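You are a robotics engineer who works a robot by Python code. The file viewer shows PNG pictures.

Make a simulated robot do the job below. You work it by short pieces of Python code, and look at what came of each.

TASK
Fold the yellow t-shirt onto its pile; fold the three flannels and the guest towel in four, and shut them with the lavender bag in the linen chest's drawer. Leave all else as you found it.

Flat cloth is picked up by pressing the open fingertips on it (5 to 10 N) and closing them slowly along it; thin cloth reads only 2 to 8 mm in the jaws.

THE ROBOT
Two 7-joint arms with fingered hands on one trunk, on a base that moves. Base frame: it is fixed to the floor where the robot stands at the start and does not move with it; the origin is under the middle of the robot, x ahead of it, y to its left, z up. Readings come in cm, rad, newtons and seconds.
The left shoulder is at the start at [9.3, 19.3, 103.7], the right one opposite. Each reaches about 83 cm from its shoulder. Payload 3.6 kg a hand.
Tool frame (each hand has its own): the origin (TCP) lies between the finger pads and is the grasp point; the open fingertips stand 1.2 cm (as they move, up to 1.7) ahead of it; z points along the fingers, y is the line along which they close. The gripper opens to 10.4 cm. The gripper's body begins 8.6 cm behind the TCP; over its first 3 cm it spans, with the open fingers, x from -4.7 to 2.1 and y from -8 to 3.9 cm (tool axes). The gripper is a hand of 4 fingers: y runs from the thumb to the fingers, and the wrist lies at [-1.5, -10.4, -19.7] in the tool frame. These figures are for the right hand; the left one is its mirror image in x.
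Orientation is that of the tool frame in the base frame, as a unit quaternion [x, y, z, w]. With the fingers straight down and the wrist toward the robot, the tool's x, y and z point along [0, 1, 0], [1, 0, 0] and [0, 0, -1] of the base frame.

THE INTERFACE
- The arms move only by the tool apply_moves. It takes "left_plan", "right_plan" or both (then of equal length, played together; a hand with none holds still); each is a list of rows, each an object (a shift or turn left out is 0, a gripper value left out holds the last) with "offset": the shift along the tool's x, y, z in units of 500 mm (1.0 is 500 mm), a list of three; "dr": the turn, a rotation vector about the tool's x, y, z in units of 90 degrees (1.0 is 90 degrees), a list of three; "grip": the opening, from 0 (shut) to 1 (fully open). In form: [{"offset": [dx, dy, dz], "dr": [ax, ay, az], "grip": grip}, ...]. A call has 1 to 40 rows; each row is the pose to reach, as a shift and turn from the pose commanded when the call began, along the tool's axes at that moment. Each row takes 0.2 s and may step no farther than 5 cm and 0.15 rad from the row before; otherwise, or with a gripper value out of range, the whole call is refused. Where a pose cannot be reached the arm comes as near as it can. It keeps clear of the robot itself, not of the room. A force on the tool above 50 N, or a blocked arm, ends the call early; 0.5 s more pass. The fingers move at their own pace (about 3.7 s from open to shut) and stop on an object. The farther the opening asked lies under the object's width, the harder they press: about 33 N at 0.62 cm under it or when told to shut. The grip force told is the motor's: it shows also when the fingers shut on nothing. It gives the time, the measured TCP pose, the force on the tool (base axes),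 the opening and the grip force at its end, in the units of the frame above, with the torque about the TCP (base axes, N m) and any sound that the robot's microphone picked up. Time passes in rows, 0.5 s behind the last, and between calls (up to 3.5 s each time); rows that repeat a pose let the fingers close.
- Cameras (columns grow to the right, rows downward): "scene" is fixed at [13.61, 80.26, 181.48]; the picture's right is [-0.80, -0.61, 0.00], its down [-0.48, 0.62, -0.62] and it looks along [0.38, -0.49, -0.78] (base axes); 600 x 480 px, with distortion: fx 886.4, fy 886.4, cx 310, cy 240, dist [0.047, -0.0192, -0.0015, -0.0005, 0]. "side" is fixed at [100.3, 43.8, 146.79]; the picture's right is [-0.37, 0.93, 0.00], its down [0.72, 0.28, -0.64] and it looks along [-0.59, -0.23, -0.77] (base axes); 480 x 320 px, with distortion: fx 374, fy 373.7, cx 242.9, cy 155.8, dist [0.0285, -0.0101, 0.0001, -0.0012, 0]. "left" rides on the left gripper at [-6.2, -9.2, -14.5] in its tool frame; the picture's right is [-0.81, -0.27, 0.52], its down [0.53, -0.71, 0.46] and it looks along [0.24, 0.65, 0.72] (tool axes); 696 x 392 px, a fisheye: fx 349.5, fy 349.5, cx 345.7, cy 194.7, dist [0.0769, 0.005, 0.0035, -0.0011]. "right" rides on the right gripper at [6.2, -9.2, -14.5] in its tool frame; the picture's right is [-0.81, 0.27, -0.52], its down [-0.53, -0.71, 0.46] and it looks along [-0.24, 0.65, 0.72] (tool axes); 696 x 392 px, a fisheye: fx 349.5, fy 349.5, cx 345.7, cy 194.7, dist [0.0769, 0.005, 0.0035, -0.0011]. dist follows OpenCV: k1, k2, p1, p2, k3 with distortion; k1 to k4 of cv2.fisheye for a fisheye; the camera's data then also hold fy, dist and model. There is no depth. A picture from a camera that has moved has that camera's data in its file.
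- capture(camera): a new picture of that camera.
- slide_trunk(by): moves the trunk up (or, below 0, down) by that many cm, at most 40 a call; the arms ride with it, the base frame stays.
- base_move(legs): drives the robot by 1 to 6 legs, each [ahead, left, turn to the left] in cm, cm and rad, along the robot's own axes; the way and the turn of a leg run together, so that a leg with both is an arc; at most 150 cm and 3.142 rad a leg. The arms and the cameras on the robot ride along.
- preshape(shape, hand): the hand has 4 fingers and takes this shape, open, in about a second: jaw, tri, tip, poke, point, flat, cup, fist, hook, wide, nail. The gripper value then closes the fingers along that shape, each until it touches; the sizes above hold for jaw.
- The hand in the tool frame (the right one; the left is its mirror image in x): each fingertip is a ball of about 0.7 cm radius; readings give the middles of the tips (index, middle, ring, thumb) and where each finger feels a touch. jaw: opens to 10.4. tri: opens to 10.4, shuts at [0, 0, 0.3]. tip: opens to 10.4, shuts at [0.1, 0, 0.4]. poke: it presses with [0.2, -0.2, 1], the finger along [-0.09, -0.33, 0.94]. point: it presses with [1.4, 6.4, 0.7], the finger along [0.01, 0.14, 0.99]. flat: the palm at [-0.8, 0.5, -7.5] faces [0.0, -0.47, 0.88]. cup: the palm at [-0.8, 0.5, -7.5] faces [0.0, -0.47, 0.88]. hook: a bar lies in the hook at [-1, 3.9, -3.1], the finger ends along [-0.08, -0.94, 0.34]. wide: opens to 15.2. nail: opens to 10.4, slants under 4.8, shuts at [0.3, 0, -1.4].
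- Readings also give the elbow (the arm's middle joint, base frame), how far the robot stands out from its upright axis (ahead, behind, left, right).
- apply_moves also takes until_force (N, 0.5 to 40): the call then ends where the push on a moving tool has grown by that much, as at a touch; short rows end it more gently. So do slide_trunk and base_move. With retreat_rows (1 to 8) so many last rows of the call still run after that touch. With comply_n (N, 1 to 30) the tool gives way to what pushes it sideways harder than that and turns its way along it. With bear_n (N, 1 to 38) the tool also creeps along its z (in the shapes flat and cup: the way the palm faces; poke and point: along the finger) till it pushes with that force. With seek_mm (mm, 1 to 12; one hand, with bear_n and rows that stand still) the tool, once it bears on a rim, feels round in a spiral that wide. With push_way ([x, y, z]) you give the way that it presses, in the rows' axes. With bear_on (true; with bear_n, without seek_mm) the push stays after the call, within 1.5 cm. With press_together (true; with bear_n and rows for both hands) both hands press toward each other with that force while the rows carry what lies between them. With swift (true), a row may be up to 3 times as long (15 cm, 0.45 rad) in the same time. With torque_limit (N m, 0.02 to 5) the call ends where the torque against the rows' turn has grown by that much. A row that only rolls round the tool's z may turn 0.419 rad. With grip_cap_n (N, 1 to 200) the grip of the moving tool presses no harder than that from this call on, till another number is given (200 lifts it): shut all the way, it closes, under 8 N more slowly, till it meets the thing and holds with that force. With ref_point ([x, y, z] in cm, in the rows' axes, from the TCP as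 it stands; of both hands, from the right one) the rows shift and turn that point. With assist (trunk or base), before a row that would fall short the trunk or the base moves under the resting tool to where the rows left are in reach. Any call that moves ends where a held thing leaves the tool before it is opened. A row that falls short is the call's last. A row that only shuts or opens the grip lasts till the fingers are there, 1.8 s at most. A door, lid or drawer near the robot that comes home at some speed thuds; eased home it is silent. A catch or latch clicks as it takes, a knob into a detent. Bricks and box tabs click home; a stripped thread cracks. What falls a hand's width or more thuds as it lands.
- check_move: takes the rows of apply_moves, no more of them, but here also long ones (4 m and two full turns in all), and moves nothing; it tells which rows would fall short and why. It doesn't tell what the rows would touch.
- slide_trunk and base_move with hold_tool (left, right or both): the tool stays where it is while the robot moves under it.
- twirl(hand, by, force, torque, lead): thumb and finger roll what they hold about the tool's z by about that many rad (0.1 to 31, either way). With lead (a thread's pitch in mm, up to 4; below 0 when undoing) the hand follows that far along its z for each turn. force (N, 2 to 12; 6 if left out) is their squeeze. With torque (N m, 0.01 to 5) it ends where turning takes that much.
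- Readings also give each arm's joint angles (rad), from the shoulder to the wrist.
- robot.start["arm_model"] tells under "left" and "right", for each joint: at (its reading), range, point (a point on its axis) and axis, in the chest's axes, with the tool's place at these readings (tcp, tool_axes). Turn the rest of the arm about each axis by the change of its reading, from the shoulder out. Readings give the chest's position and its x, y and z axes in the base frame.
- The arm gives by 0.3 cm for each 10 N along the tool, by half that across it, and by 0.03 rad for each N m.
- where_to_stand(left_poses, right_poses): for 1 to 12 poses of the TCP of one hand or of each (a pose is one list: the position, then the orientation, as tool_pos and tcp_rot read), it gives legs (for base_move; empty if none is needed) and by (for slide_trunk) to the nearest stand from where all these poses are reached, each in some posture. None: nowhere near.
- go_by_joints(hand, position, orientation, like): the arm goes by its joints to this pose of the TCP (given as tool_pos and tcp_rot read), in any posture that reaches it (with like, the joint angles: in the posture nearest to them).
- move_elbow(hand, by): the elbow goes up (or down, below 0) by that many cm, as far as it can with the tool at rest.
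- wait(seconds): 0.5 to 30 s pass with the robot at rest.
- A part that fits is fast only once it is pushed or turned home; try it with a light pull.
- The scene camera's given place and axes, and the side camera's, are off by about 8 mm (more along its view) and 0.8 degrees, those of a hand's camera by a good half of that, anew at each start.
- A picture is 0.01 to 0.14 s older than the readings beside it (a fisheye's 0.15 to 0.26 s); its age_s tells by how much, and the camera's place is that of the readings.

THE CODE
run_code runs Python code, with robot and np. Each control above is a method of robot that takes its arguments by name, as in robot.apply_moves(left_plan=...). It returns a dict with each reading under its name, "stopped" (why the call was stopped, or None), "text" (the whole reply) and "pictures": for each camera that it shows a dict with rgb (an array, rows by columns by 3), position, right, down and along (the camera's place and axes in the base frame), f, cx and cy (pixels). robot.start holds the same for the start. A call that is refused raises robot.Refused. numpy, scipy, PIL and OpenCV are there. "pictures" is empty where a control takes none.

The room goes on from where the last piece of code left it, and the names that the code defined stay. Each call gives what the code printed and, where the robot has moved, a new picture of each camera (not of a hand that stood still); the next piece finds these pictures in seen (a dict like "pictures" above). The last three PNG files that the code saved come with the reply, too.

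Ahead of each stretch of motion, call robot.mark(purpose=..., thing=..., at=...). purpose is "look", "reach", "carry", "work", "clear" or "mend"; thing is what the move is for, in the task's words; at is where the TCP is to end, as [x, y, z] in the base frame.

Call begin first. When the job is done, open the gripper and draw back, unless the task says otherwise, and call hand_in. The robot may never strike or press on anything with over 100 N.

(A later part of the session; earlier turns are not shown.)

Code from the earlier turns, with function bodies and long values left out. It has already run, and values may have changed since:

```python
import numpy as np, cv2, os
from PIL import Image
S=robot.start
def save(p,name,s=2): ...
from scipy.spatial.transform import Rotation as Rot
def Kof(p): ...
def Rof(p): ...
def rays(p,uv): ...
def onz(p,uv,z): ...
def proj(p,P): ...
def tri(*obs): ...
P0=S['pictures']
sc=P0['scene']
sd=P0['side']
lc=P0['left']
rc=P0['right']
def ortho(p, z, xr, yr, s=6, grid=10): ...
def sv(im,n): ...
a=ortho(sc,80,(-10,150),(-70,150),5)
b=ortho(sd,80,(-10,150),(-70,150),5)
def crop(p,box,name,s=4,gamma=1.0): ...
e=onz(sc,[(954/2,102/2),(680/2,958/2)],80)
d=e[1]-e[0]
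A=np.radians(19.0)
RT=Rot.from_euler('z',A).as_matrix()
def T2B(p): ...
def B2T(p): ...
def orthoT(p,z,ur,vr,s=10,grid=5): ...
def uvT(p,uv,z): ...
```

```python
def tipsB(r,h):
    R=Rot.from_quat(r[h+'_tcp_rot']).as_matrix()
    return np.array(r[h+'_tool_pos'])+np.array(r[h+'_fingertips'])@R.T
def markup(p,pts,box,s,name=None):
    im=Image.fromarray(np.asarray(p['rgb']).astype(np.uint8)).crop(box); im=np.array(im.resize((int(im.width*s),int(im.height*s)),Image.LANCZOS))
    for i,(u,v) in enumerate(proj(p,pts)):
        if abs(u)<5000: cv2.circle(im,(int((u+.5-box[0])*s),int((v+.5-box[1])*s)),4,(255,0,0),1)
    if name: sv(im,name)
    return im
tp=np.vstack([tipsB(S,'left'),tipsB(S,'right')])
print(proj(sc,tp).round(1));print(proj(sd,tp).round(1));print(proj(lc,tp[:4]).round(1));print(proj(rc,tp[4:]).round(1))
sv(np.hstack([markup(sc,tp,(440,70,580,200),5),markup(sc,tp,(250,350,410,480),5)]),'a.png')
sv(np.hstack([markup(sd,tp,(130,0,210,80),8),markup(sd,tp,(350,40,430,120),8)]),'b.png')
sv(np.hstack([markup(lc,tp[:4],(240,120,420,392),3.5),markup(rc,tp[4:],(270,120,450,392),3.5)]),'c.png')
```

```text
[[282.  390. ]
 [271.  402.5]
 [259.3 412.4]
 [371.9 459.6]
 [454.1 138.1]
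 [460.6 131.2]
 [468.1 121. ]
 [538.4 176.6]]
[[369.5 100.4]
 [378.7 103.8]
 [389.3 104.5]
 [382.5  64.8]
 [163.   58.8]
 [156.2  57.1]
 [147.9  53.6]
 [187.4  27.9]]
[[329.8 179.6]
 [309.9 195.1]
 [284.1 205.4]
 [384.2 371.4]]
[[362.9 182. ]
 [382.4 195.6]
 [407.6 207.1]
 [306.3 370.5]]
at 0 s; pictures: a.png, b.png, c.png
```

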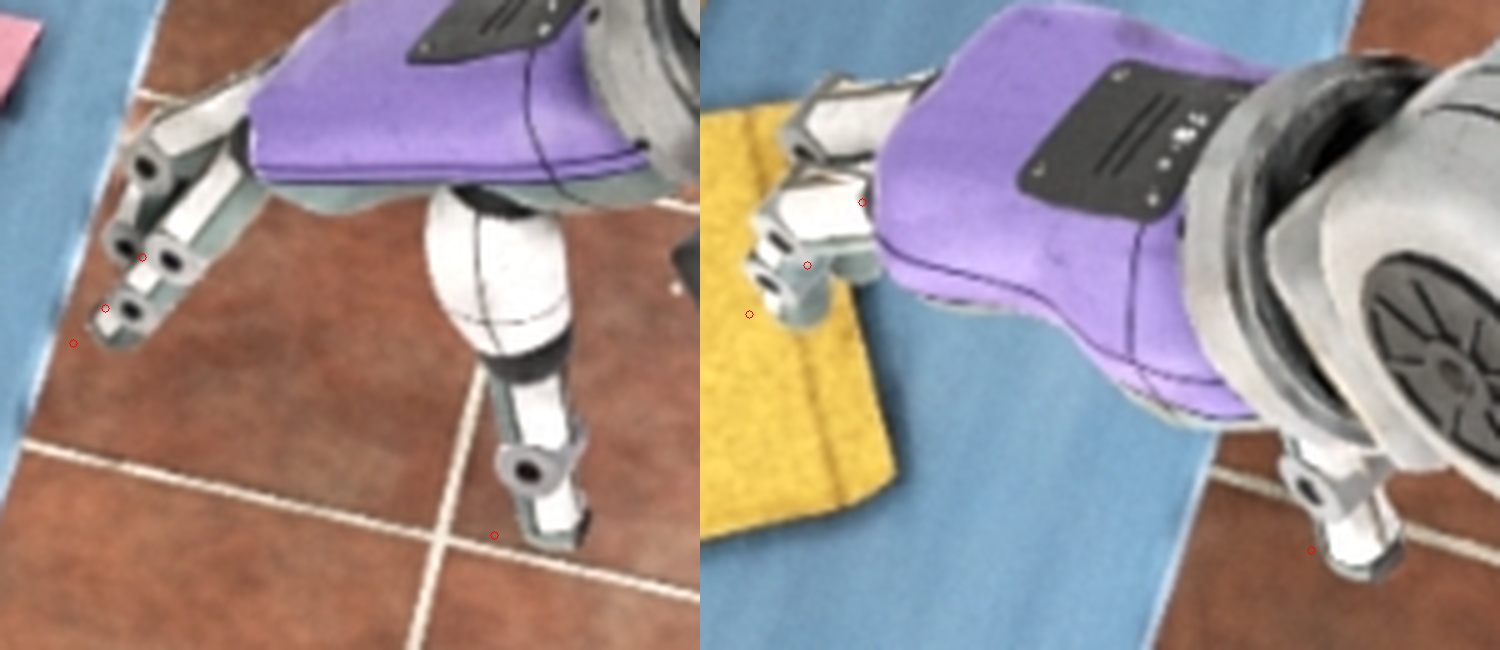

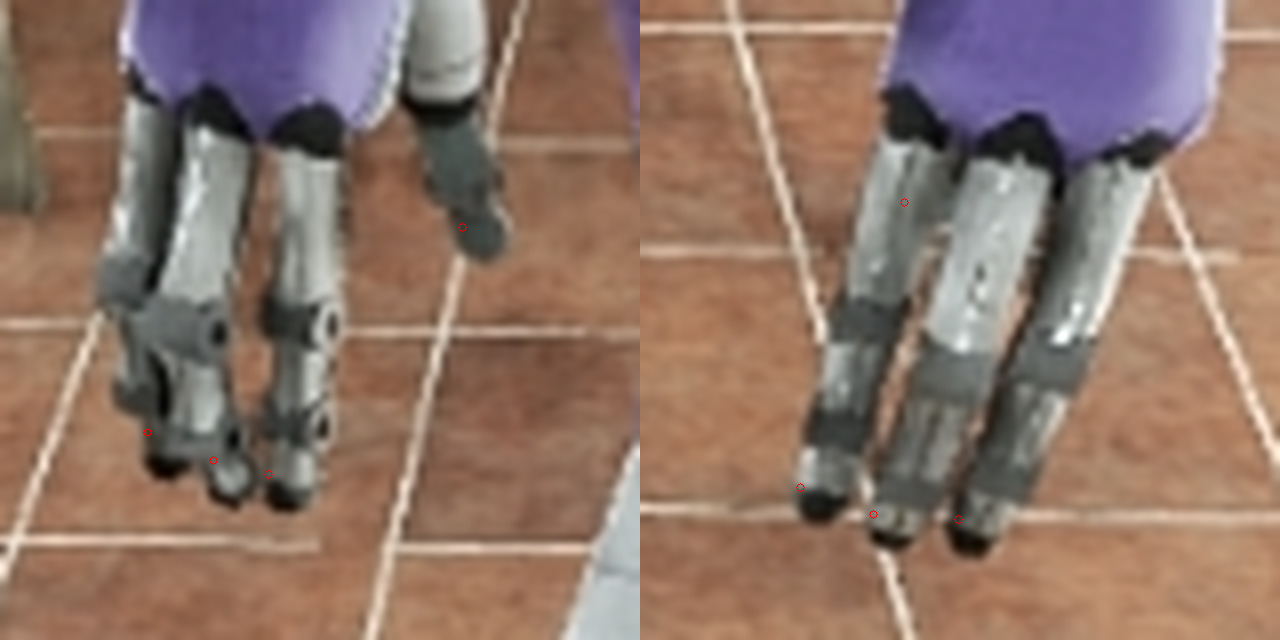

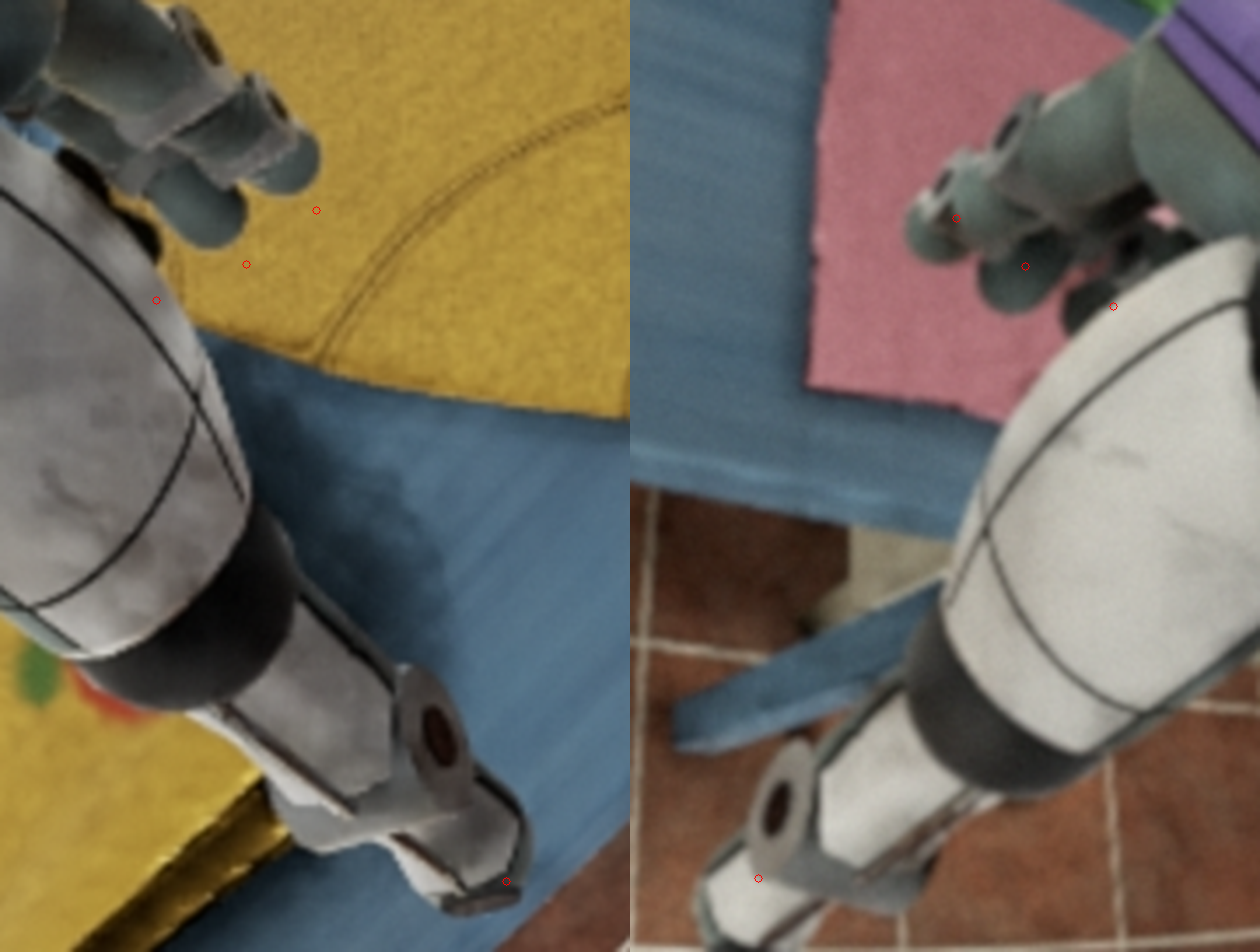

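```python
from scipy.optimize import least_squares
CAMS=['scene','side','left','right']
COR={c:np.zeros(6) for c in CAMS}
def cor(p,c,x=None):
    x=COR[c] if x is None else x
    R=Rof(p); q=dict(p)
    q['position']=np.array(p['position'],float)+x[:3]@R
    R2=Rot.from_rotvec(x[3:]).as_matrix().T@R
    q['right'],q['down'],q['along']=R2
    return q
KN=[];OB={}  # known-point obs; named plane points
def kn(c,p,X,uv,sig=1.2): KN.append((c,p,np.array(X),np.array(uv,float),sig))
def ob(name,c,p,uv,sig=1.0): OB.setdefault(name,[]).append((c,p,np.array(uv,float),sig))
kn('scene',sc,tp[4],(463.1,135.1),1.5);kn('scene',sc,tp[7],(549.1,173.9),1.5);kn('scene',sc,tp[2],(270.1,410.1),1.5);kn('scene',sc,tp[3],(381.1,459.5),1.5)
kn('side',sd,tp[4],(165.7,59.7),.8);kn('side',sd,tp[7],(189.5,28.9),.8);kn('side',sd,tp[0],(372.2,101.4),.8);kn('side',sd,tp[2],(391,105.5),.8)
kn('left',lc,tp[0],(320.4,164.6),1.5);kn('left',lc,tp[1],(299.5,180.1),1.5);kn('left',lc,tp[3],(376,364.6),3)
kn('right',rc,tp[4],(358.6,184.6),1.5);kn('right',rc,tp[5],(378.9,198.6),1.5);kn('right',rc,tp[7],(303.8,378),3)
h=lambda x,y:(x/2-.5,y/2-.5); g=lambda x,y:(x/2.5-.5,y/2.5-.5)
for n,l in {'pNL':[('scene',h(815,371)),('side',g(352,388)),('right',h(641,461))],
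 'pFL':[('scene',h(496,289)),('side',g(267,661)),('right',h(655,186))],
 'pNR':[('scene',h(896,149)),('side',g(75,380))],
 'gNL':[('scene',h(448,284)),('side',g(262,710)),('right',h(648,158))],
 'gFL':[('scene',h(154,206)),('right',h(659,20))],
 'hemN':[('scene',h(606,447)),('side',g(461,510)),('right',h(491,254)),('left',h(1070,33))],
 'hemF':[('scene',h(199,344)),('right',h(547,15))],
 'slA':[('scene',h(578,892)),('side',g(856,429)),('left',h(860,478))],
 'slB':[('side',g(755,478)),('left',h(899,302)),('right',h(108,181))],
 'pitN':[('scene',h(484,746)),('side',g(775,517)),('left',h(845,298)),('right',h(111,137))],
 'pitF':[('scene',h(24,613)),('left',h(605,160))],
 'neck':[('scene',h(194,959)),('side',g(1044,657))]}.items():
    for c,uv in l: ob(n,c,P0[c],uv)
ZC=[80.4,2.0]; FREE=set()
def BA(show=True):
    names=list(OB)
    X0=[tri(*[(cor(p,c),uv) for c,p,uv,s in OB[n]])[0] for n in names]
    x0=np.r_[np.concatenate([COR[c] for c in CAMS]),ZC[0],np.concatenate(X0)]
    def res(x):
        C={c:x[6*i:6*i+6] for i,c in enumerate(CAMS)};r=[]
        for c in CAMS:
            k=1 if c in('scene','side') else .6
            r+=list(C[c][:3]/(.8*k))+list(C[c][3:]/(.012*k))
        r.append((x[24]-ZC[0])/ZC[1])
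        for c,p,X,uv,s in KN: r+=list((proj(cor(p,c,C[c]),X)[0]-uv)/s)
        for i,n in enumerate(names):
            X=x[25+3*i:28+3*i]
            if n not in FREE: r.append((X[2]-x[24])/.2)
            for c,p,uv,s in OB[n]: r+=list((proj(cor(p,c,C[c]),X)[0]-uv)/s)
        return np.array(r)
    o=least_squares(res,x0,loss='soft_l1',f_scale=2,x_scale='jac')
    for i,c in enumerate(CAMS): COR[c]=o.x[6*i:6*i+6].copy()
    if show:
        print('rms',np.sqrt(np.mean(o.fun**2)),'max',abs(o.fun).max(),'z',o.x[24])
        for c in CAMS: print(c,COR[c][:3].round(2),np.degrees(COR[c][3:]).round(2))
        for i,n in enumerate(names): print(n,B2T(o.x[25+3*i:28+3*i]).round(1))
BA()
```

```text
rms 0.46020525177355354 max 1.6922219561966334 z 80.46743189118533
scene [ 0.04 -0.91 -0.27] [-0.64 -0.68  0.03]
side [ 0.04 -0.13  0.04] [ 0.06 -0.39  0.05]
left [0.46 0.81 0.75] [-0.17  0.2   0.06]
right [ 0.21 -0.09  0.01] [0.36 0.08 0.7 ]
pNL [ 54.7 -17.8  80.5]
pFL [ 80.9 -18.3  80.5]
pNR [ 54.6 -43.8  80.5]
gNL [ 84.6 -17.6  80.4]
gFL [110.9 -18.1  80.4]
hemN [67.3 -5.9 80.4]
hemF [100.4  -5.6  80.5]
slA [57.5 28.  80.6]
slB [63.3 18.6 80.5]
pitN [66.8 20.2 80.4]
pitF [100.4  20.5  80.4]
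neck [78.  39.2 80.4]
at 0 s; pictures: none, as the robot has not moved
```

```python
sdc=cor(sd,'side');lcc=cor(lc,'left');scc=cor(sc,'scene')
X=tri((sdc,g(1148,504)),(lcc,(1003/4-.5,200+450/4-.5)));print('leaf',B2T(X[0]),X[1])
z=X[0][2]
print(uvT(sdc,[g(1021,410),g(1057,586),g(1199,595),g(1199,409)],z))
print(uvT(lcc,[(750/4,200+455/4),(750/4,200+590/4),(875/4,200+322/4),(1050/4,200+760/4),(1255/4,200+560/4)],z))
print('orange',uvT(lcc,[(630/4,200+468/4)],80.4),uvT(sdc,[g(1145,750)],80.4))
AM=S['arm_model']
def fk(hh,q,full=False):
    m=AM[hh];R=np.eye(3);t=np.zeros(3);pts=[]
    for a,p0,qi,q0 in zip(m['axis'],m['point'],q,m['at']):
        a=np.array(a);p0=np.array(p0);pts.append(R@p0+t)
        Ri=Rot.from_rotvec(a/np.linalg.norm(a)*(qi-q0)).as_matrix()
        t=t+R@(p0-Ri@p0);R=R@Ri
    P=R@np.array(m['tcp'])+t;Q=R@np.array(m['tool_axes']).T
    return (P,Q,np.array(pts)) if full else (P,Q)
DOWN=np.array([[0,1,0],[1,0,0],[0,0,-1.]]).T
def ori(yaw=0,pitch=0,roll=0):
    # in table frame: yaw left (deg), pitch>0 fingers point forward, roll>0 fingers point to the left
    return RT@Rot.from_euler('z',yaw,degrees=True).as_matrix()@Rot.from_euler('y',-pitch,degrees=True).as_matrix()@Rot.from_euler('x',roll,degrees=True).as_matrix()@DOWN
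def pose(p,*a): return list(map(float,T2B(p)))+list(map(float,Rot.from_matrix(ori(*a)).as_quat()))
for L,R_ in [([pose([60,27,81.5]),pose([88,27,83])],[pose([69,-3,81.5]),pose([80,-3,83])]),
             ([pose([107,27,81.5]),pose([79,27,83])],[pose([98,-3,81.5]),pose([86,-3,83])]),
             ([pose([60,27,81.5]),pose([107,27,81.5])],[pose([69,-3,81.5]),pose([98,-3,83])])]:
    r=robot.where_to_stand(left_poses=L,right_poses=R_);print(r['text'])
```

```text
leaf [66.36022642 49.03681932 83.7       ] [0.03, 0.03]
[[57.2 41.4 83.7]
 [74.  40.1 83.7]
 [74.2 50.2 83.7]
 [56.4 56.4 83.7]]
[[75.1 59.1 83.7]
 [70.4 61.1 83.7]
 [74.7 51.5 83.7]
 [57.3 52.2 83.7]
 [57.3 43.7 83.7]]
orange [[84.8 69.9 80.4]] [[84.6 44.5 80.4]]
legs: [[30.0, 0.0, 0.0]]
by: -10.0
legs: [[37.5, 7.5, 0.0], [0.0, 0.0, 0.262]]
by: -10.0
legs: [[45.0, 7.5, 0.0]]
by: 10.0
at 0 s; pictures: scene, side
```

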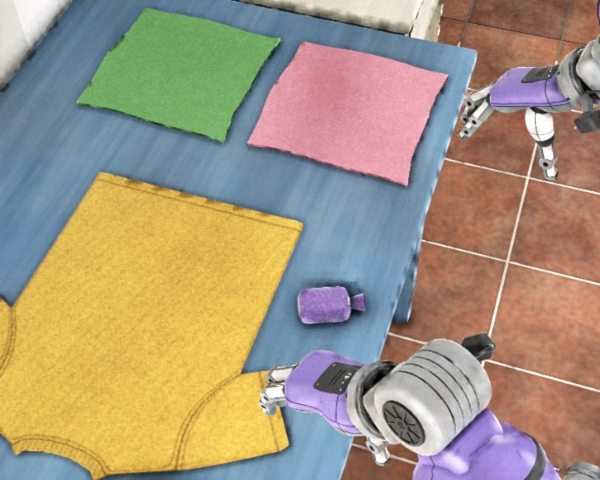

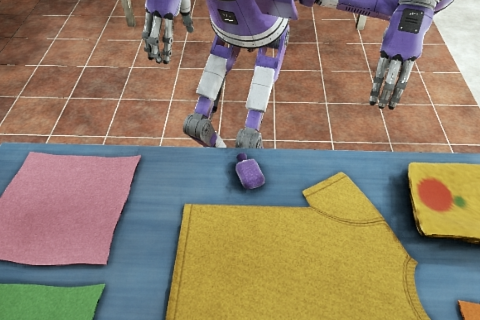

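```python
from scipy.interpolate import CubicSpline, PchipInterpolator
from scipy.spatial.transform import RotationSpline
ST=dict(S)
def upd(r):
    global ST
    for k,v in r.items():
        if k!='pictures': ST[k]=v
    return r
def cur(hh): return np.array(ST[hh+'_tool_pos'],float),Rot.from_quat(ST[hh+'_tcp_rot']).as_matrix()
def ang(R):
    M=RT.T@R@DOWN.T; y,p,r=Rot.from_matrix(M).as_euler('ZYX',degrees=True); return np.array([y,-p,r])
def baseT():
    x,y,t=ST['robot x, y, heading']; return np.r_[B2T([x,y,0])[:2],np.degrees(t-A)]
def rep(r=None):
    if r is not None:
        upd(r); print('t',r.get('time'),'stopped:',r.get('stopped'), [ (k,v) for k,v in r.items() if 'sound' in k or 'touch' in k or 'heard' in k])
    for hh in('left','right'):
        p,R=cur(hh);print(' ',hh,B2T(p).round(1),'ypr',ang(R).round(0),'F',B2T(ST[hh+'_force']).round(1),'w',ST[hh+'_width'],'gf',ST[hh+'_finger_force'],'elb',B2T(ST[hh+'_elbow']).round(0),'q',np.round(ST[hh+'_joint angles'],2))
    print('  base',baseT().round(1),'chest',B2T(ST['chest position']).round(1),'trunk',ST['trunk travel left (down, up)'],'out',ST['stands out'])
def chestT(stand=None):
    C=np.array(ST['chest axes']).T;c=np.array(ST['chest position'])
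    if stand is None: return c,C
    x,y,t=ST['robot x, y, heading']
    Rz=Rot.from_euler('z',np.radians(stand[2])+A-t).as_matrix()
    return T2B([stand[0],stand[1],0])+Rz@(c-np.array([x,y,0])),Rz@C
def ik(hh,pT,R,stand=None,q0=None,n=6):
    c,C=chestT(stand);P=C.T@(T2B(pT)-c);Q=C.T@R
    lo,hi=np.array(AM[hh]['range']).T; best=None; rng=np.random.default_rng(0)
    for i in range(n):
        s=np.clip(q0,lo+.02,hi-.02) if (q0 is not None and i==0) else rng.uniform(lo+.3,hi-.3)
        def f(q):
            p,r=fk(hh,q);return np.r_[p-P,20*Rot.from_matrix(r@Q.T).as_rotvec(),.01*(q-s)]
        o=least_squares(f,s,bounds=(lo+.01,hi-.01),max_nfev=60);e=np.linalg.norm(o.fun[:6])
        if best is None or e<best[0]: best=(e,o.x)
        if e<.05:break
    el=B2T(c+C@fk(hh,best[1],True)[2][3])
    return round(best[0],2),best[1].round(2),el.round(0)
def leg_to(u,v,hd=0):
    b=baseT();th=np.radians(hd-b[2]);a=np.radians(b[2])
    d=np.array([[np.cos(a),np.sin(a)],[-np.sin(a),np.cos(a)]])@np.array([u-b[0],v-b[1]])
    if abs(th)>1e-4:
        V=np.array([[np.sin(th),-(1-np.cos(th))],[1-np.cos(th),np.sin(th)]])/th; d=np.linalg.solve(V,d)
    return [float(d[0]),float(d[1]),float(th)]
def curve(hh,way,M=400,start=None):
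    # way: list of (posT, (yaw,pitch,roll)); returns dense poses
    p,R=cur(hh) if start is None else start
    P=np.array([B2T(p)]+[w[0] for w in way],float);E=np.array([ang(R)]+[w[1] for w in way],float)
    E[0,0]+=360*np.round((E[1,0]-E[0,0])/360)
    return P,E
def plan(ways,grips=None,n=None,step=3.6,rstep=.11,ease=True,hold=0):
    # ways: {hand:[(posT,ypr),...]} same number of via points for both hands
    cs={hh:curve(hh,w) for hh,w in ways.items()}
    seg=np.max([np.maximum(np.linalg.norm(np.diff(P,axis=0),axis=1)/step,np.radians(np.linalg.norm(np.diff(E,axis=0),axis=1))/rstep) for P,E in cs.values()],axis=0)
    seg=np.maximum(seg,.3);s=np.r_[0,np.cumsum(seg)]
    N=n or int(np.ceil(s[-1]+(2 if ease else 0)))
    while True:
        t=np.arange(1,N+1)
        if ease and N>3:
            w=np.minimum(1,np.minimum(t,N+1-t)/2.5);tt=np.cumsum(w)/w.sum()*s[-1]
        else: tt=t/N*s[-1]
        out={};ok=True
        for hh,(P,E) in cs.items():
            pp=PchipInterpolator(s,P)(tt);ee=PchipInterpolator(s,E)(tt)
            p0,R0=cur(hh);rows=[];pl=p0;Rl=R0
            for i,(a,b) in enumerate(zip(pp,ee)):
                pb=T2B(a);Rb=ori(*b)
                if np.linalg.norm(pb-pl)>4.9 or Rot.from_matrix(Rl.T@Rb).magnitude()>.147: ok=False
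                pl,Rl=pb,Rb
                row={'offset':[float(x) for x in R0.T@(pb-p0)/50],'dr':[float(x) for x in Rot.from_matrix(R0.T@Rb).as_rotvec()/(np.pi/2)]}
                if grips and hh in grips:
                    gg=grips[hh]
                    if callable(gg):
                        x=gg(float(np.interp(tt[i],s,np.arange(len(s)))))
                        if x is not None: row['grip']=float(np.clip(x/10.4,0,1))
                    else: row['grip']=float(np.clip(gg/10.4,0,1))
                rows.append(row)
            out[hh+'_plan']=rows+[dict(rows[-1]) for _ in range(hold)]
        if ok: return out
        N+=1
def go(ways,grips=None,n=None,step=3.6,rstep=.11,ease=True,hold=0,**kw):
    pl=plan(ways,grips,n,step,rstep,ease,hold)
    r=robot.apply_moves(**pl,**kw);rep(r);return r
def chk(ways,**k):
    pl=plan(ways,**k);r=robot.check_move(**pl);print(len(list(pl.values())[0]),'rows:',r['text'])
def mark(pu,th,pT): robot.mark(purpose=pu,thing=th,at=[round(float(x),1) for x in T2B(pT)])
for su in(16,20,24,32,36):
    print(su,[ik('left',p,ori(*e),(su,12,0),ST['left_joint angles'],3)[0] for p,e in[([62,26,81.3],(0,0,0)),([88,26,83],(0,0,0)),([88,26,83],(0,-25,0)),([106,26,81.3],(0,0,0)),([79,26,83],(0,20,0))]],
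       [ik('right',p,ori(*e),(su,12,0),None,4)[0] for p,e in[([70,-3,81.3],(0,0,0)),([80,-3,83],(0,-25,0)),([98,-3,81.3],(0,0,0))]])
```

```text
16 [np.float64(0.0), np.float64(0.0), np.float64(1.11), np.float64(7.82), np.float64(0.0)] [np.float64(0.0), np.float64(0.0), np.float64(1.54)]
20 [np.float64(1.06), np.float64(0.0), np.float64(0.0), np.float64(4.72), np.float64(0.0)] [np.float64(0.0), np.float64(1.53), np.float64(0.0)]
24 [np.float64(3.84), np.float64(0.0), np.float64(0.0), np.float64(1.74), np.float64(0.0)] [np.float64(0.0), np.float64(3.31), np.float64(0.0)]
32 [np.float64(9.07), np.float64(0.0), np.float64(0.0), np.float64(0.0), np.float64(1.72)] [np.float64(4.17), np.float64(5.93), np.float64(0.0)]
36 [np.float64(11.41), np.float64(0.0), np.float64(0.0), np.float64(0.0), np.float64(4.9)] [np.float64(6.88), np.float64(0.0), np.float64(0.0)]
at 0 s; pictures: none, as the robot has not moved
```

```python
mark('reach','yellow t-shirt',[62,26.3,81.5])
r=robot.slide_trunk(by=10);rep(r);print(ST['chest axes'],ST['chest position'])
for su in(20,24,28,32,36,40):
    print(su,[float(ik('left',p,ori(*e),(su,12,0),ST['left_joint angles'],3)[0]) for p,e in[([62,26,81.3],(0,0,0)),([88,26,83],(0,0,0)),([88,26,83],(0,-25,0)),([106,26,81.3],(0,0,0)),([79,26,83],(0,20,0))]],
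       [float(ik('right',p,ori(*e),(su,12,0),None,4)[0]) for p,e in[([70,-3,81.3],(0,0,0)),([80,-3,83],(0,-25,0)),([98,-3,81.3],(0,0,0))]])
```

```text
t 1.8 stopped: None []
  left [ 50.6  32.4 110. ] ypr [-19.   0.   0.] F [0.  0.  0.2] w 10.35 gf 0.0 elb [ 24.  45. 108.] q [ 0.36  1.32  1.03  1.94  1.47 -1.81  0.15]
  right [ 41.1  -8.6 111.6] ypr [-19.   0.  -0.] F [ 0.3 -0.2  0.1] w 10.37 gf 0.1 elb [ 26. -35. 126.] q [ 2.49  0.25 -1.31  1.99 -1.73  1.85 -1.46]
  base [  0.1  -0.3 -19.3] chest [  5.7  -1.9 114.2] trunk [-36.4, 17.2] out [49.0, 27.0, 57.0, 30.0]
[[0.8593, -0.0001, -0.5115], [0.0, 1.0, -0.0001], [0.5115, 0.0001, 0.8593]] [5.98, 0.01, 114.16]
20 [0.0, 0.0, 0.0, 7.1, 0.0] [0.0, 0.0, 0.68]
24 [0.55, 0.0, 0.0, 3.94, 0.0] [0.0, 0.0, 0.0]
28 [3.39, 0.0, 0.0, 0.89, 0.0] [0.0, 0.0, 0.0]
32 [6.04, 0.0, 0.0, 0.0, 0.0] [0.88, 0.0, 0.0]
36 [8.3, 0.0, 0.0, 0.0, 0.0] [5.39, 0.0, 0.0]
40 [9.31, 0.0, 0.0, 0.0, 2.7] [7.37, 0.0, 0.0]
at 2 s; pictures: scene, right, left, side
```

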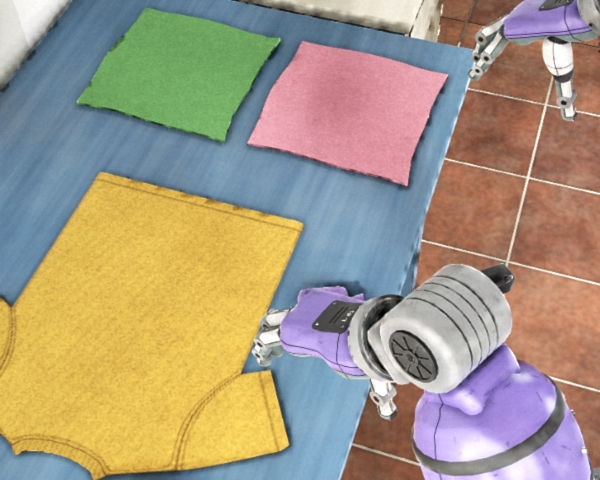

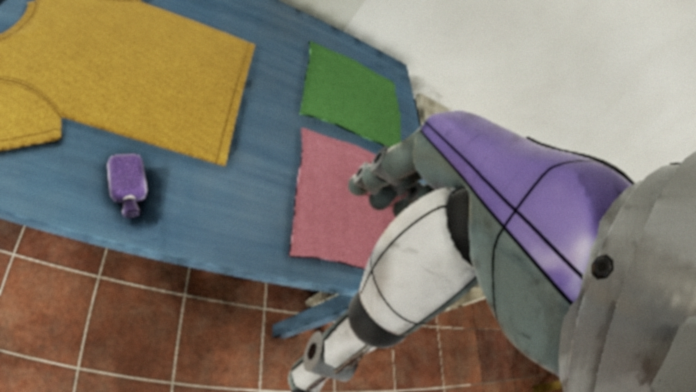

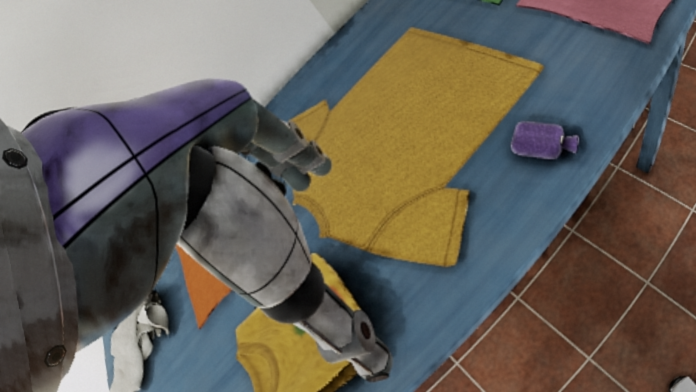

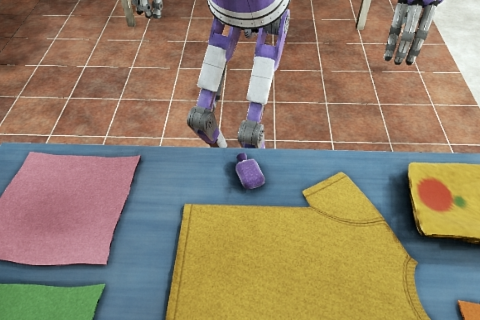

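```python
print('wall',uvT(sdc,[g(1085,55),g(1199,255)],0),'legs behind',uvT(sdc,[g(328,65),g(903,73)],0))
P1=dict(seen)
lg=leg_to(20,12,0);print(lg)
r=robot.base_move(legs=[lg]);rep(r)
```

```text
wall [[-143.8  132.7    0. ]
 [ -59.1  135.3    0. ]] legs behind [[-130.7  -83.7    0. ]
 [-133.    79.6    0. ]]
[17.67007218211323, 15.506754101143517, 0.33661255787892264]
t 4.1 stopped: None []
  left [ 57.   60.  110.1] ypr [0. 0. 0.] F [0.  0.1 0.1] w 10.35 gf 0.1 elb [ 28.  63. 108.] q [ 0.36  1.32  1.03  1.94  1.48 -1.81  0.15]
  right [ 61.7  18.1 111.6] ypr [ 1.  0. -0.] F [0.1 0.2 0.1] w 10.37 gf 0.2 elb [ 56. -11. 126.] q [ 2.5   0.25 -1.31  1.99 -1.73  1.85 -1.46]
  base [20.5 12.5  0.4] chest [ 26.1  12.6 114.2] trunk [-36.4, 17.2] out [49.0, 27.0, 57.0, 30.0]
at 4 s; pictures: scene, right, left, side
```

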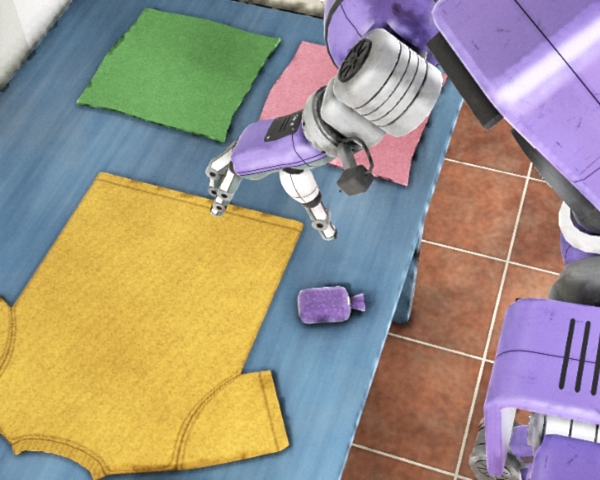

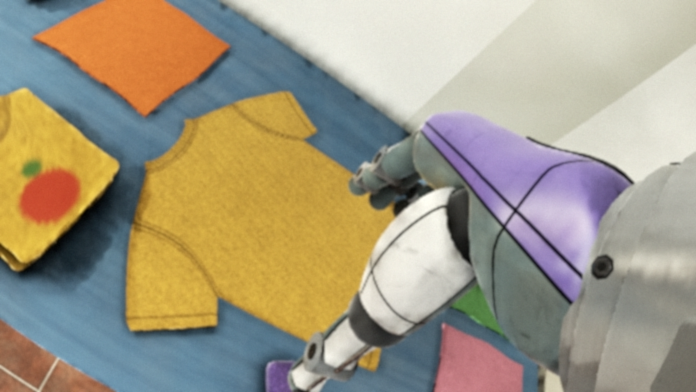

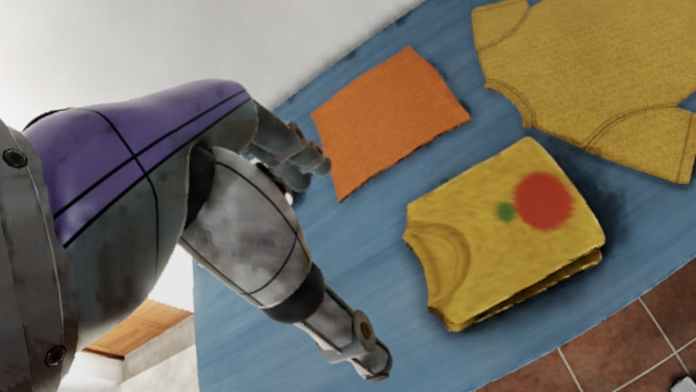

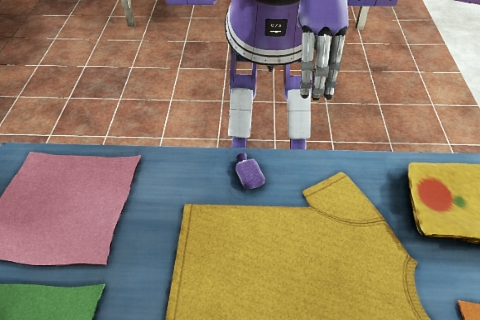

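```python
P2=dict(seen)
def C_(c,P=None): return cor((P or seen)[c],c)
sv(orthoT(C_('right'),80.4,(45,125),(-20,100),10),'a.png');sv(orthoT(C_('left'),80.4,(45,125),(0,130),10),'b.png')
crop(P1['left'],(60,250,260,392),'c.png',6)
```

```text
at 4 s; pictures: a.png, b.png, c.png
```

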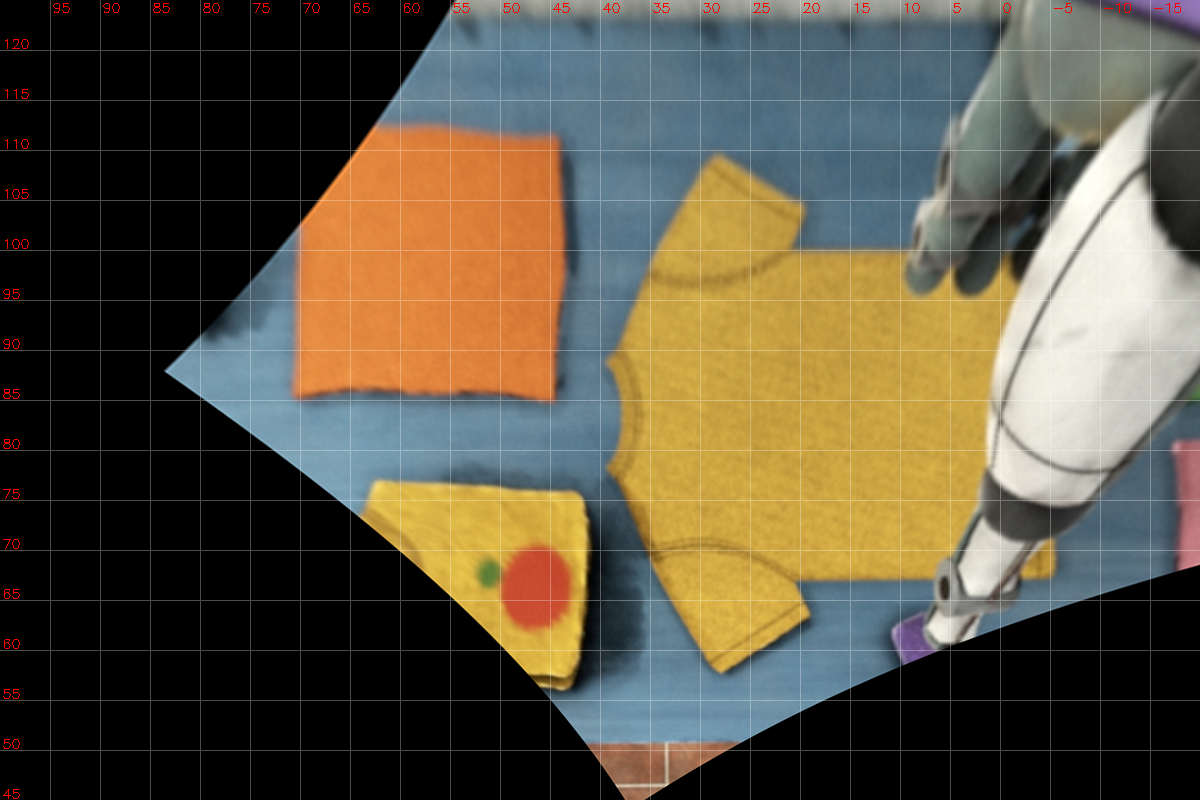

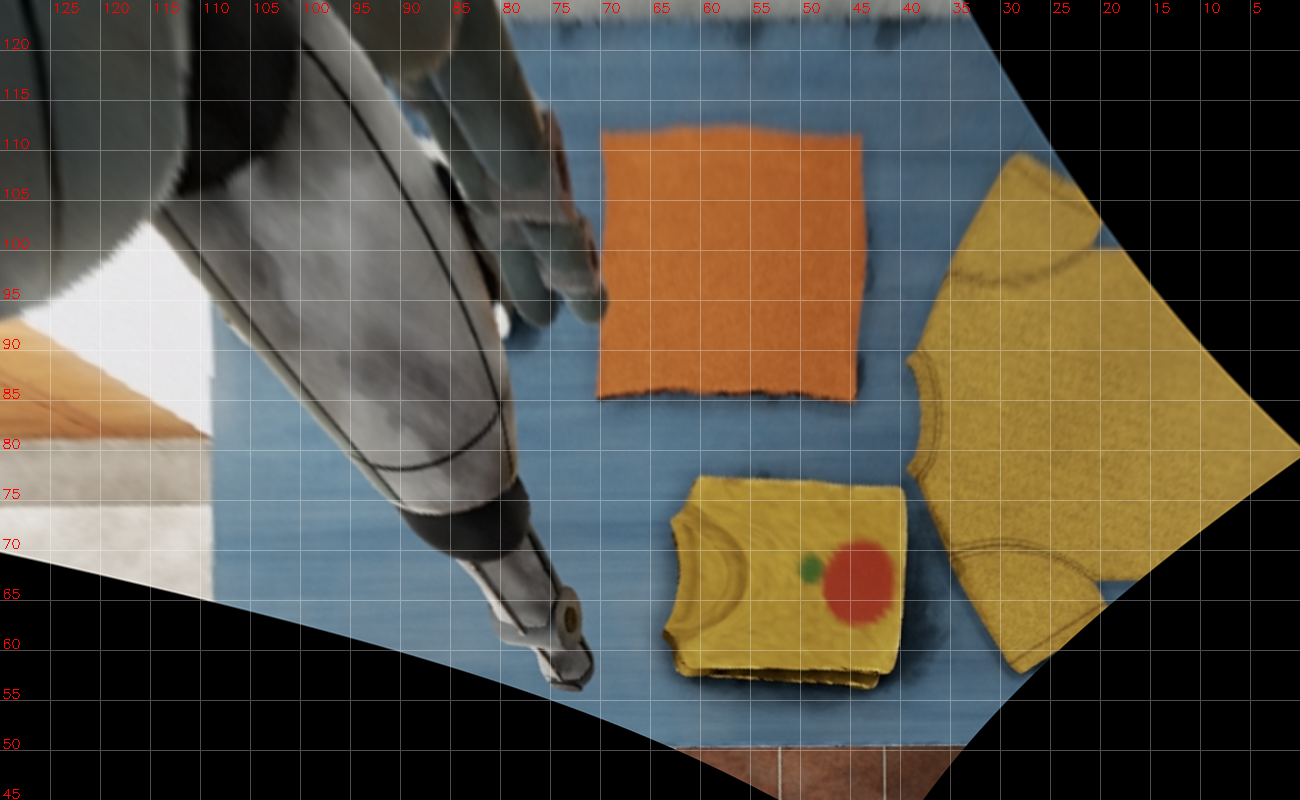

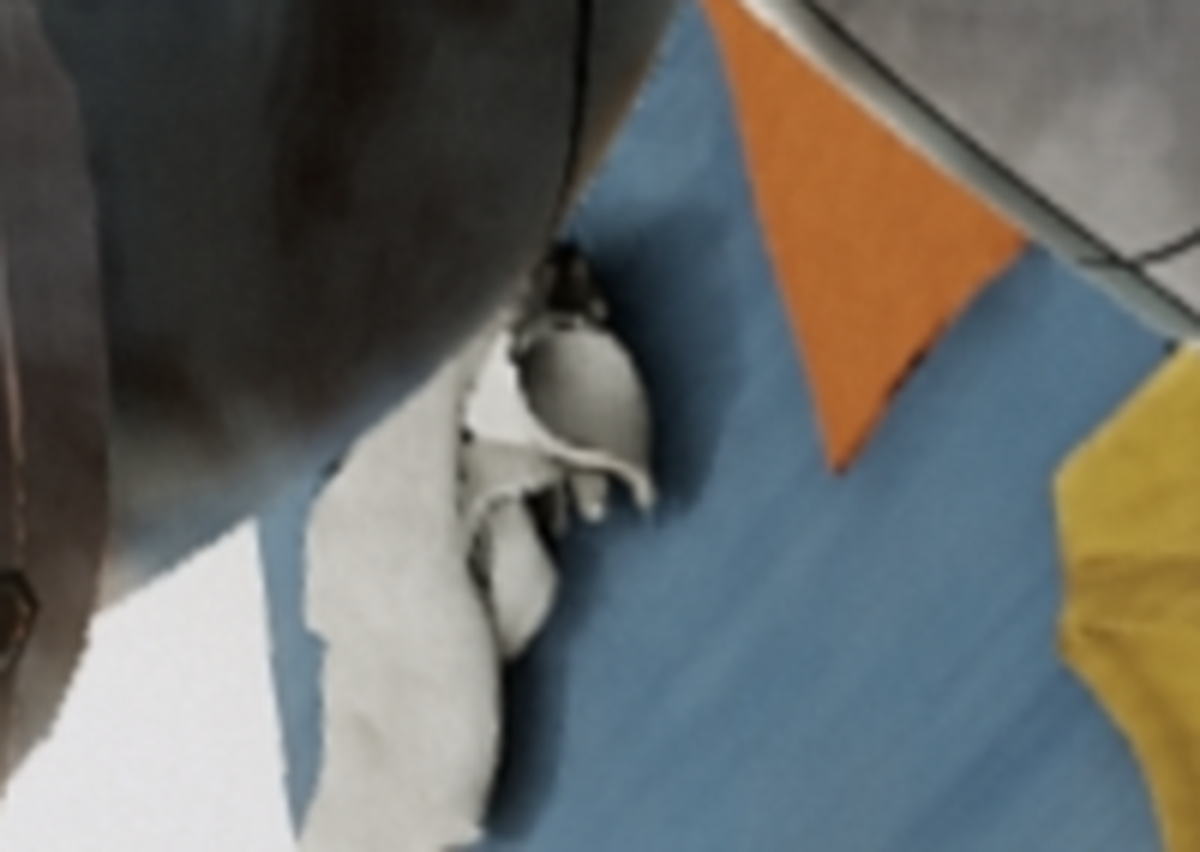

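```python
W={'left':[([60.5,36,96],(0,0,0)),([61.8,26.7,84],(0,0,0))],'right':[([68,3,96],(0,0,0)),([70.4,-2.2,84],(0,0,0))]}
chk(W)
mark('reach','yellow t-shirt',[61.8,26.7,81.5])
r=go(W,{'left':3.6,'right':3.6})
print(ST['left_fingertips'],ST['right_fingertips'])
```

```text
15 rows: left hand would fall short: row 9, 10, 11, 12, 13, 14 (row 9: joint 4 at its end (1 is at the shoulder); short by 2.1 cm and 0.0 rad; another posture of the arm reaches the last pose; with assist the robot looks for a place from which the rows are in reach)
left fingertips at the last pose, as now bent (base frame): [[55.4, 46.7, 83.7], [55.0, 48.3, 83.6], [54.5, 49.9, 84.0], [44.2, 43.4, 83.8]]
right fingertips at the last pose, as now bent (base frame): [[72.5, 23.3, 83.7], [73.2, 21.7, 83.6], [73.7, 20.1, 84.0], [61.7, 18.9, 83.8]]
t 6.4 stopped: None []
  left [60.3 38.7 98.3] ypr [-0. -0. -0.] F [0.  0.1 0.2] w 3.48 gf 0.0 elb [ 32.  63. 117.] q [ 0.16  1.69  0.56  2.51  1.22 -1.24  1.08]
  right [67.7  3.6 97. ] ypr [-0. -0.  0.] F [0.2 0.2 0.2] w 3.56 gf 0.1 elb [ 52. -26. 117.] q [ 2.28  0.78 -1.63  2.26 -2.08  1.49 -1.62]
  base [20.5 12.6  0.4] chest [ 26.1  12.6 114.2] trunk [-36.4, 17.2] out [54.0, 27.0, 57.0, 45.0]
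[[-0.6, 2.53, 0.44], [1.05, 2.52, 0.37], [2.72, 2.6, 0.0], [0.07, -2.57, 0.29]] [[0.57, 2.46, 0.29], [-1.07, 2.49, 0.37], [-2.68, 2.62, 0.07], [-0.01, -2.58, 0.31]]
at 6 s; pictures: scene, right, left, side
```

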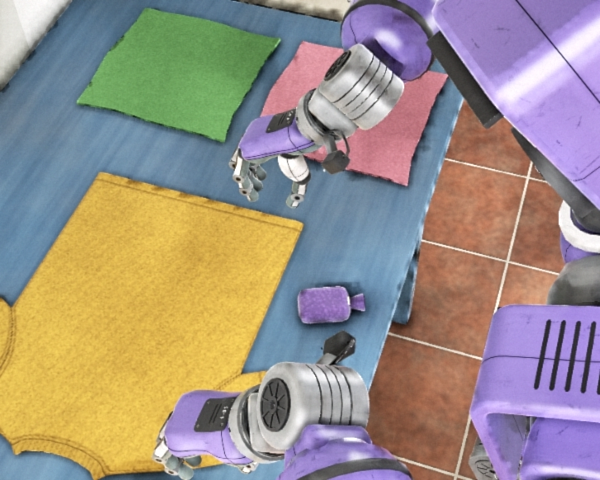

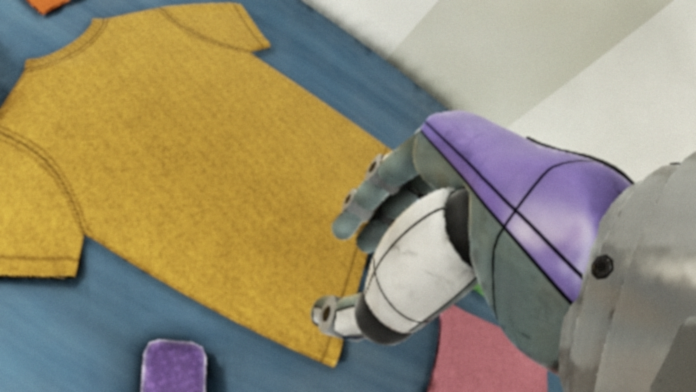

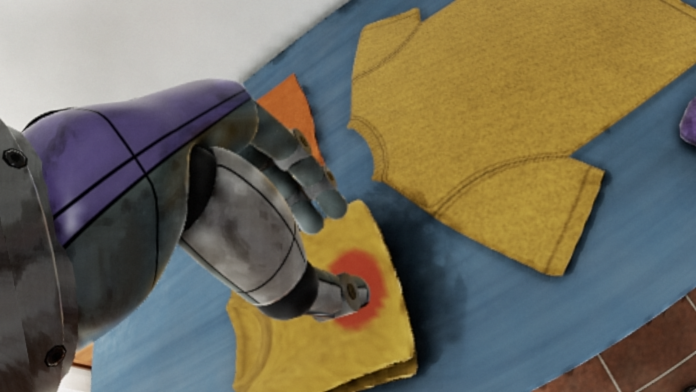

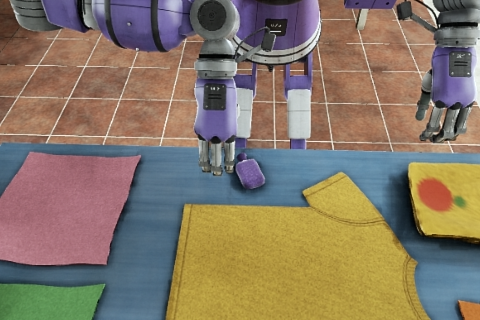

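```python
def chk(ways,quiet=False,**k):
    pl=plan(ways,**k);r=robot.check_move(**pl);t=r['text'];ok='fall short' not in t
    if not(ok and quiet): print(len(list(pl.values())[0]),'rows:',[l for l in t.split('\n') if 'fingertips at' not in l])
    return ok
def go(ways,grips=None,n=None,step=3.6,rstep=.11,ease=True,hold=0,force_go=False,**kw):
    if not force_go and not chk(ways,True,n=n,step=step,rstep=rstep,ease=ease): raise RuntimeError('would fall short')
    pl=plan(ways,grips,n,step,rstep,ease,hold)
    r=robot.apply_moves(**pl,**kw);rep(r);return r
for pp in(0,-6,-12):
  for zz in (83,81.3):
    print(pp,zz);chk({'left':[([62.5,30,90],(0,pp,0)),([61.8,26.7,zz],(0,0,0))]})
```

```text
0 83
8 rows: ['every row is in reach']
0 81.3
8 rows: ['every row is in reach']
-6 83
8 rows: ['every row is in reach']
-6 81.3
8 rows: ['every row is in reach']
-12 83
8 rows: ['every row is in reach']
-12 81.3
8 rows: ['every row is in reach']
at 6 s; pictures: scene, side
```

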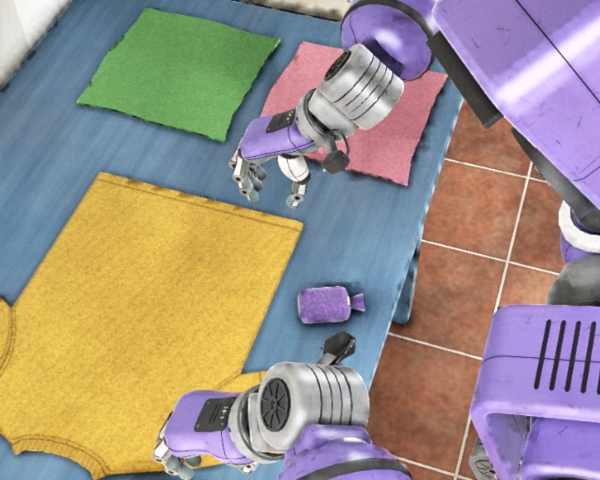

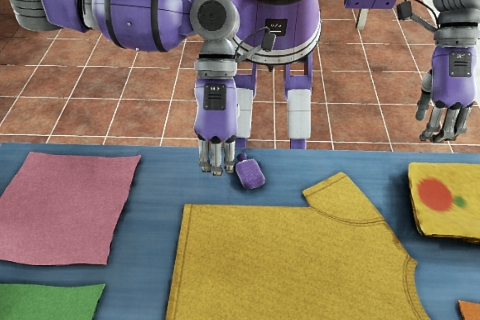

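```python
W={'left':[([62.8,30,90],(0,-3,0)),([61.8,26.7,83.2],(0,0,0))],'right':[([69.6,-0.5,90],(0,0,0)),([70.4,-2.2,83.2],(0,0,0))]}
r=go(W)
print(r['text'])
```

```text
t 8.4 stopped: None []
  left [61.9 26.8 83.2] ypr [-0.  0.  0.] F [-0.2  0.2  0.3] w 3.51 gf 0.1 elb [ 50.  53. 118.] q [-0.71  2.36  0.77  2.45  0.56 -1.2   1.96]
  right [70.4 -2.1 83.2] ypr [ 0. -0.  0.] F [0.1 0.2 0. ] w 3.56 gf 0.1 elb [ 49. -30. 110.] q [ 2.    0.92 -1.79  2.15 -2.46  1.22 -1.67]
  base [20.5 12.6  0.4] chest [ 26.1  12.6 113.9] trunk [-36.4, 17.2] out [56.0, 27.0, 47.0, 49.0]
time: 8.4
left_tool_pos: [49.77, 45.45, 83.18]
left_tcp_rot: [0.581, 0.814, 0.001, -0.001]
left_force: [-0.2, 0.1, 0.3]
left_torque: [-0.02, 0.0, -0.01]
left_width: 3.51
left_finger_force: 0.1
left_shape: jaw
left_fingertips: [[-0.6, 2.53, 0.44], [1.05, 2.52, 0.37], [2.72, 2.6, 0.0], [0.07, -2.57, 0.29]]
left_joint angles: [-0.707, 2.358, 0.766, 2.447, 0.56, -1.196, 1.965]
left_elbow: [30.6, 66.2, 118.4]
right_tool_pos: [67.27, 20.91, 83.2]
right_tcp_rot: [0.58, 0.815, 0.0, 0.0]
right_force: [0.0, 0.2, 0.0]
right_torque: [-0.02, 0.0, 0.0]
right_width: 3.56
right_finger_force: 0.1
right_shape: jaw
right_fingertips: [[0.57, 2.46, 0.29], [-1.07, 2.49, 0.37], [-2.68, 2.62, 0.07], [-0.01, -2.58, 0.31]]
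right_joint angles: [1.998, 0.92, -1.794, 2.155, -2.464, 1.218, -1.674]
right_elbow: [56.1, -12.0, 109.9]
left joints allow a turn about the tool's z of: [3.142, -1.047]
right joints allow a turn about the tool's z of: [5.236, -0.873]
trunk travel left (down, up): [-36.4, 17.2]
robot x, y, heading: [15.32, 18.57, 0.338]
stands out: [56.0, 27.0, 47.0, 49.0]
chest position: [20.61, 20.43, 113.92]
chest axes: [[0.8089, 0.2859, -0.5138], [-0.3333, 0.9428, 0.0], [0.4844, 0.1712, 0.8579]]
at 8 s; pictures: scene, right, left, side
```

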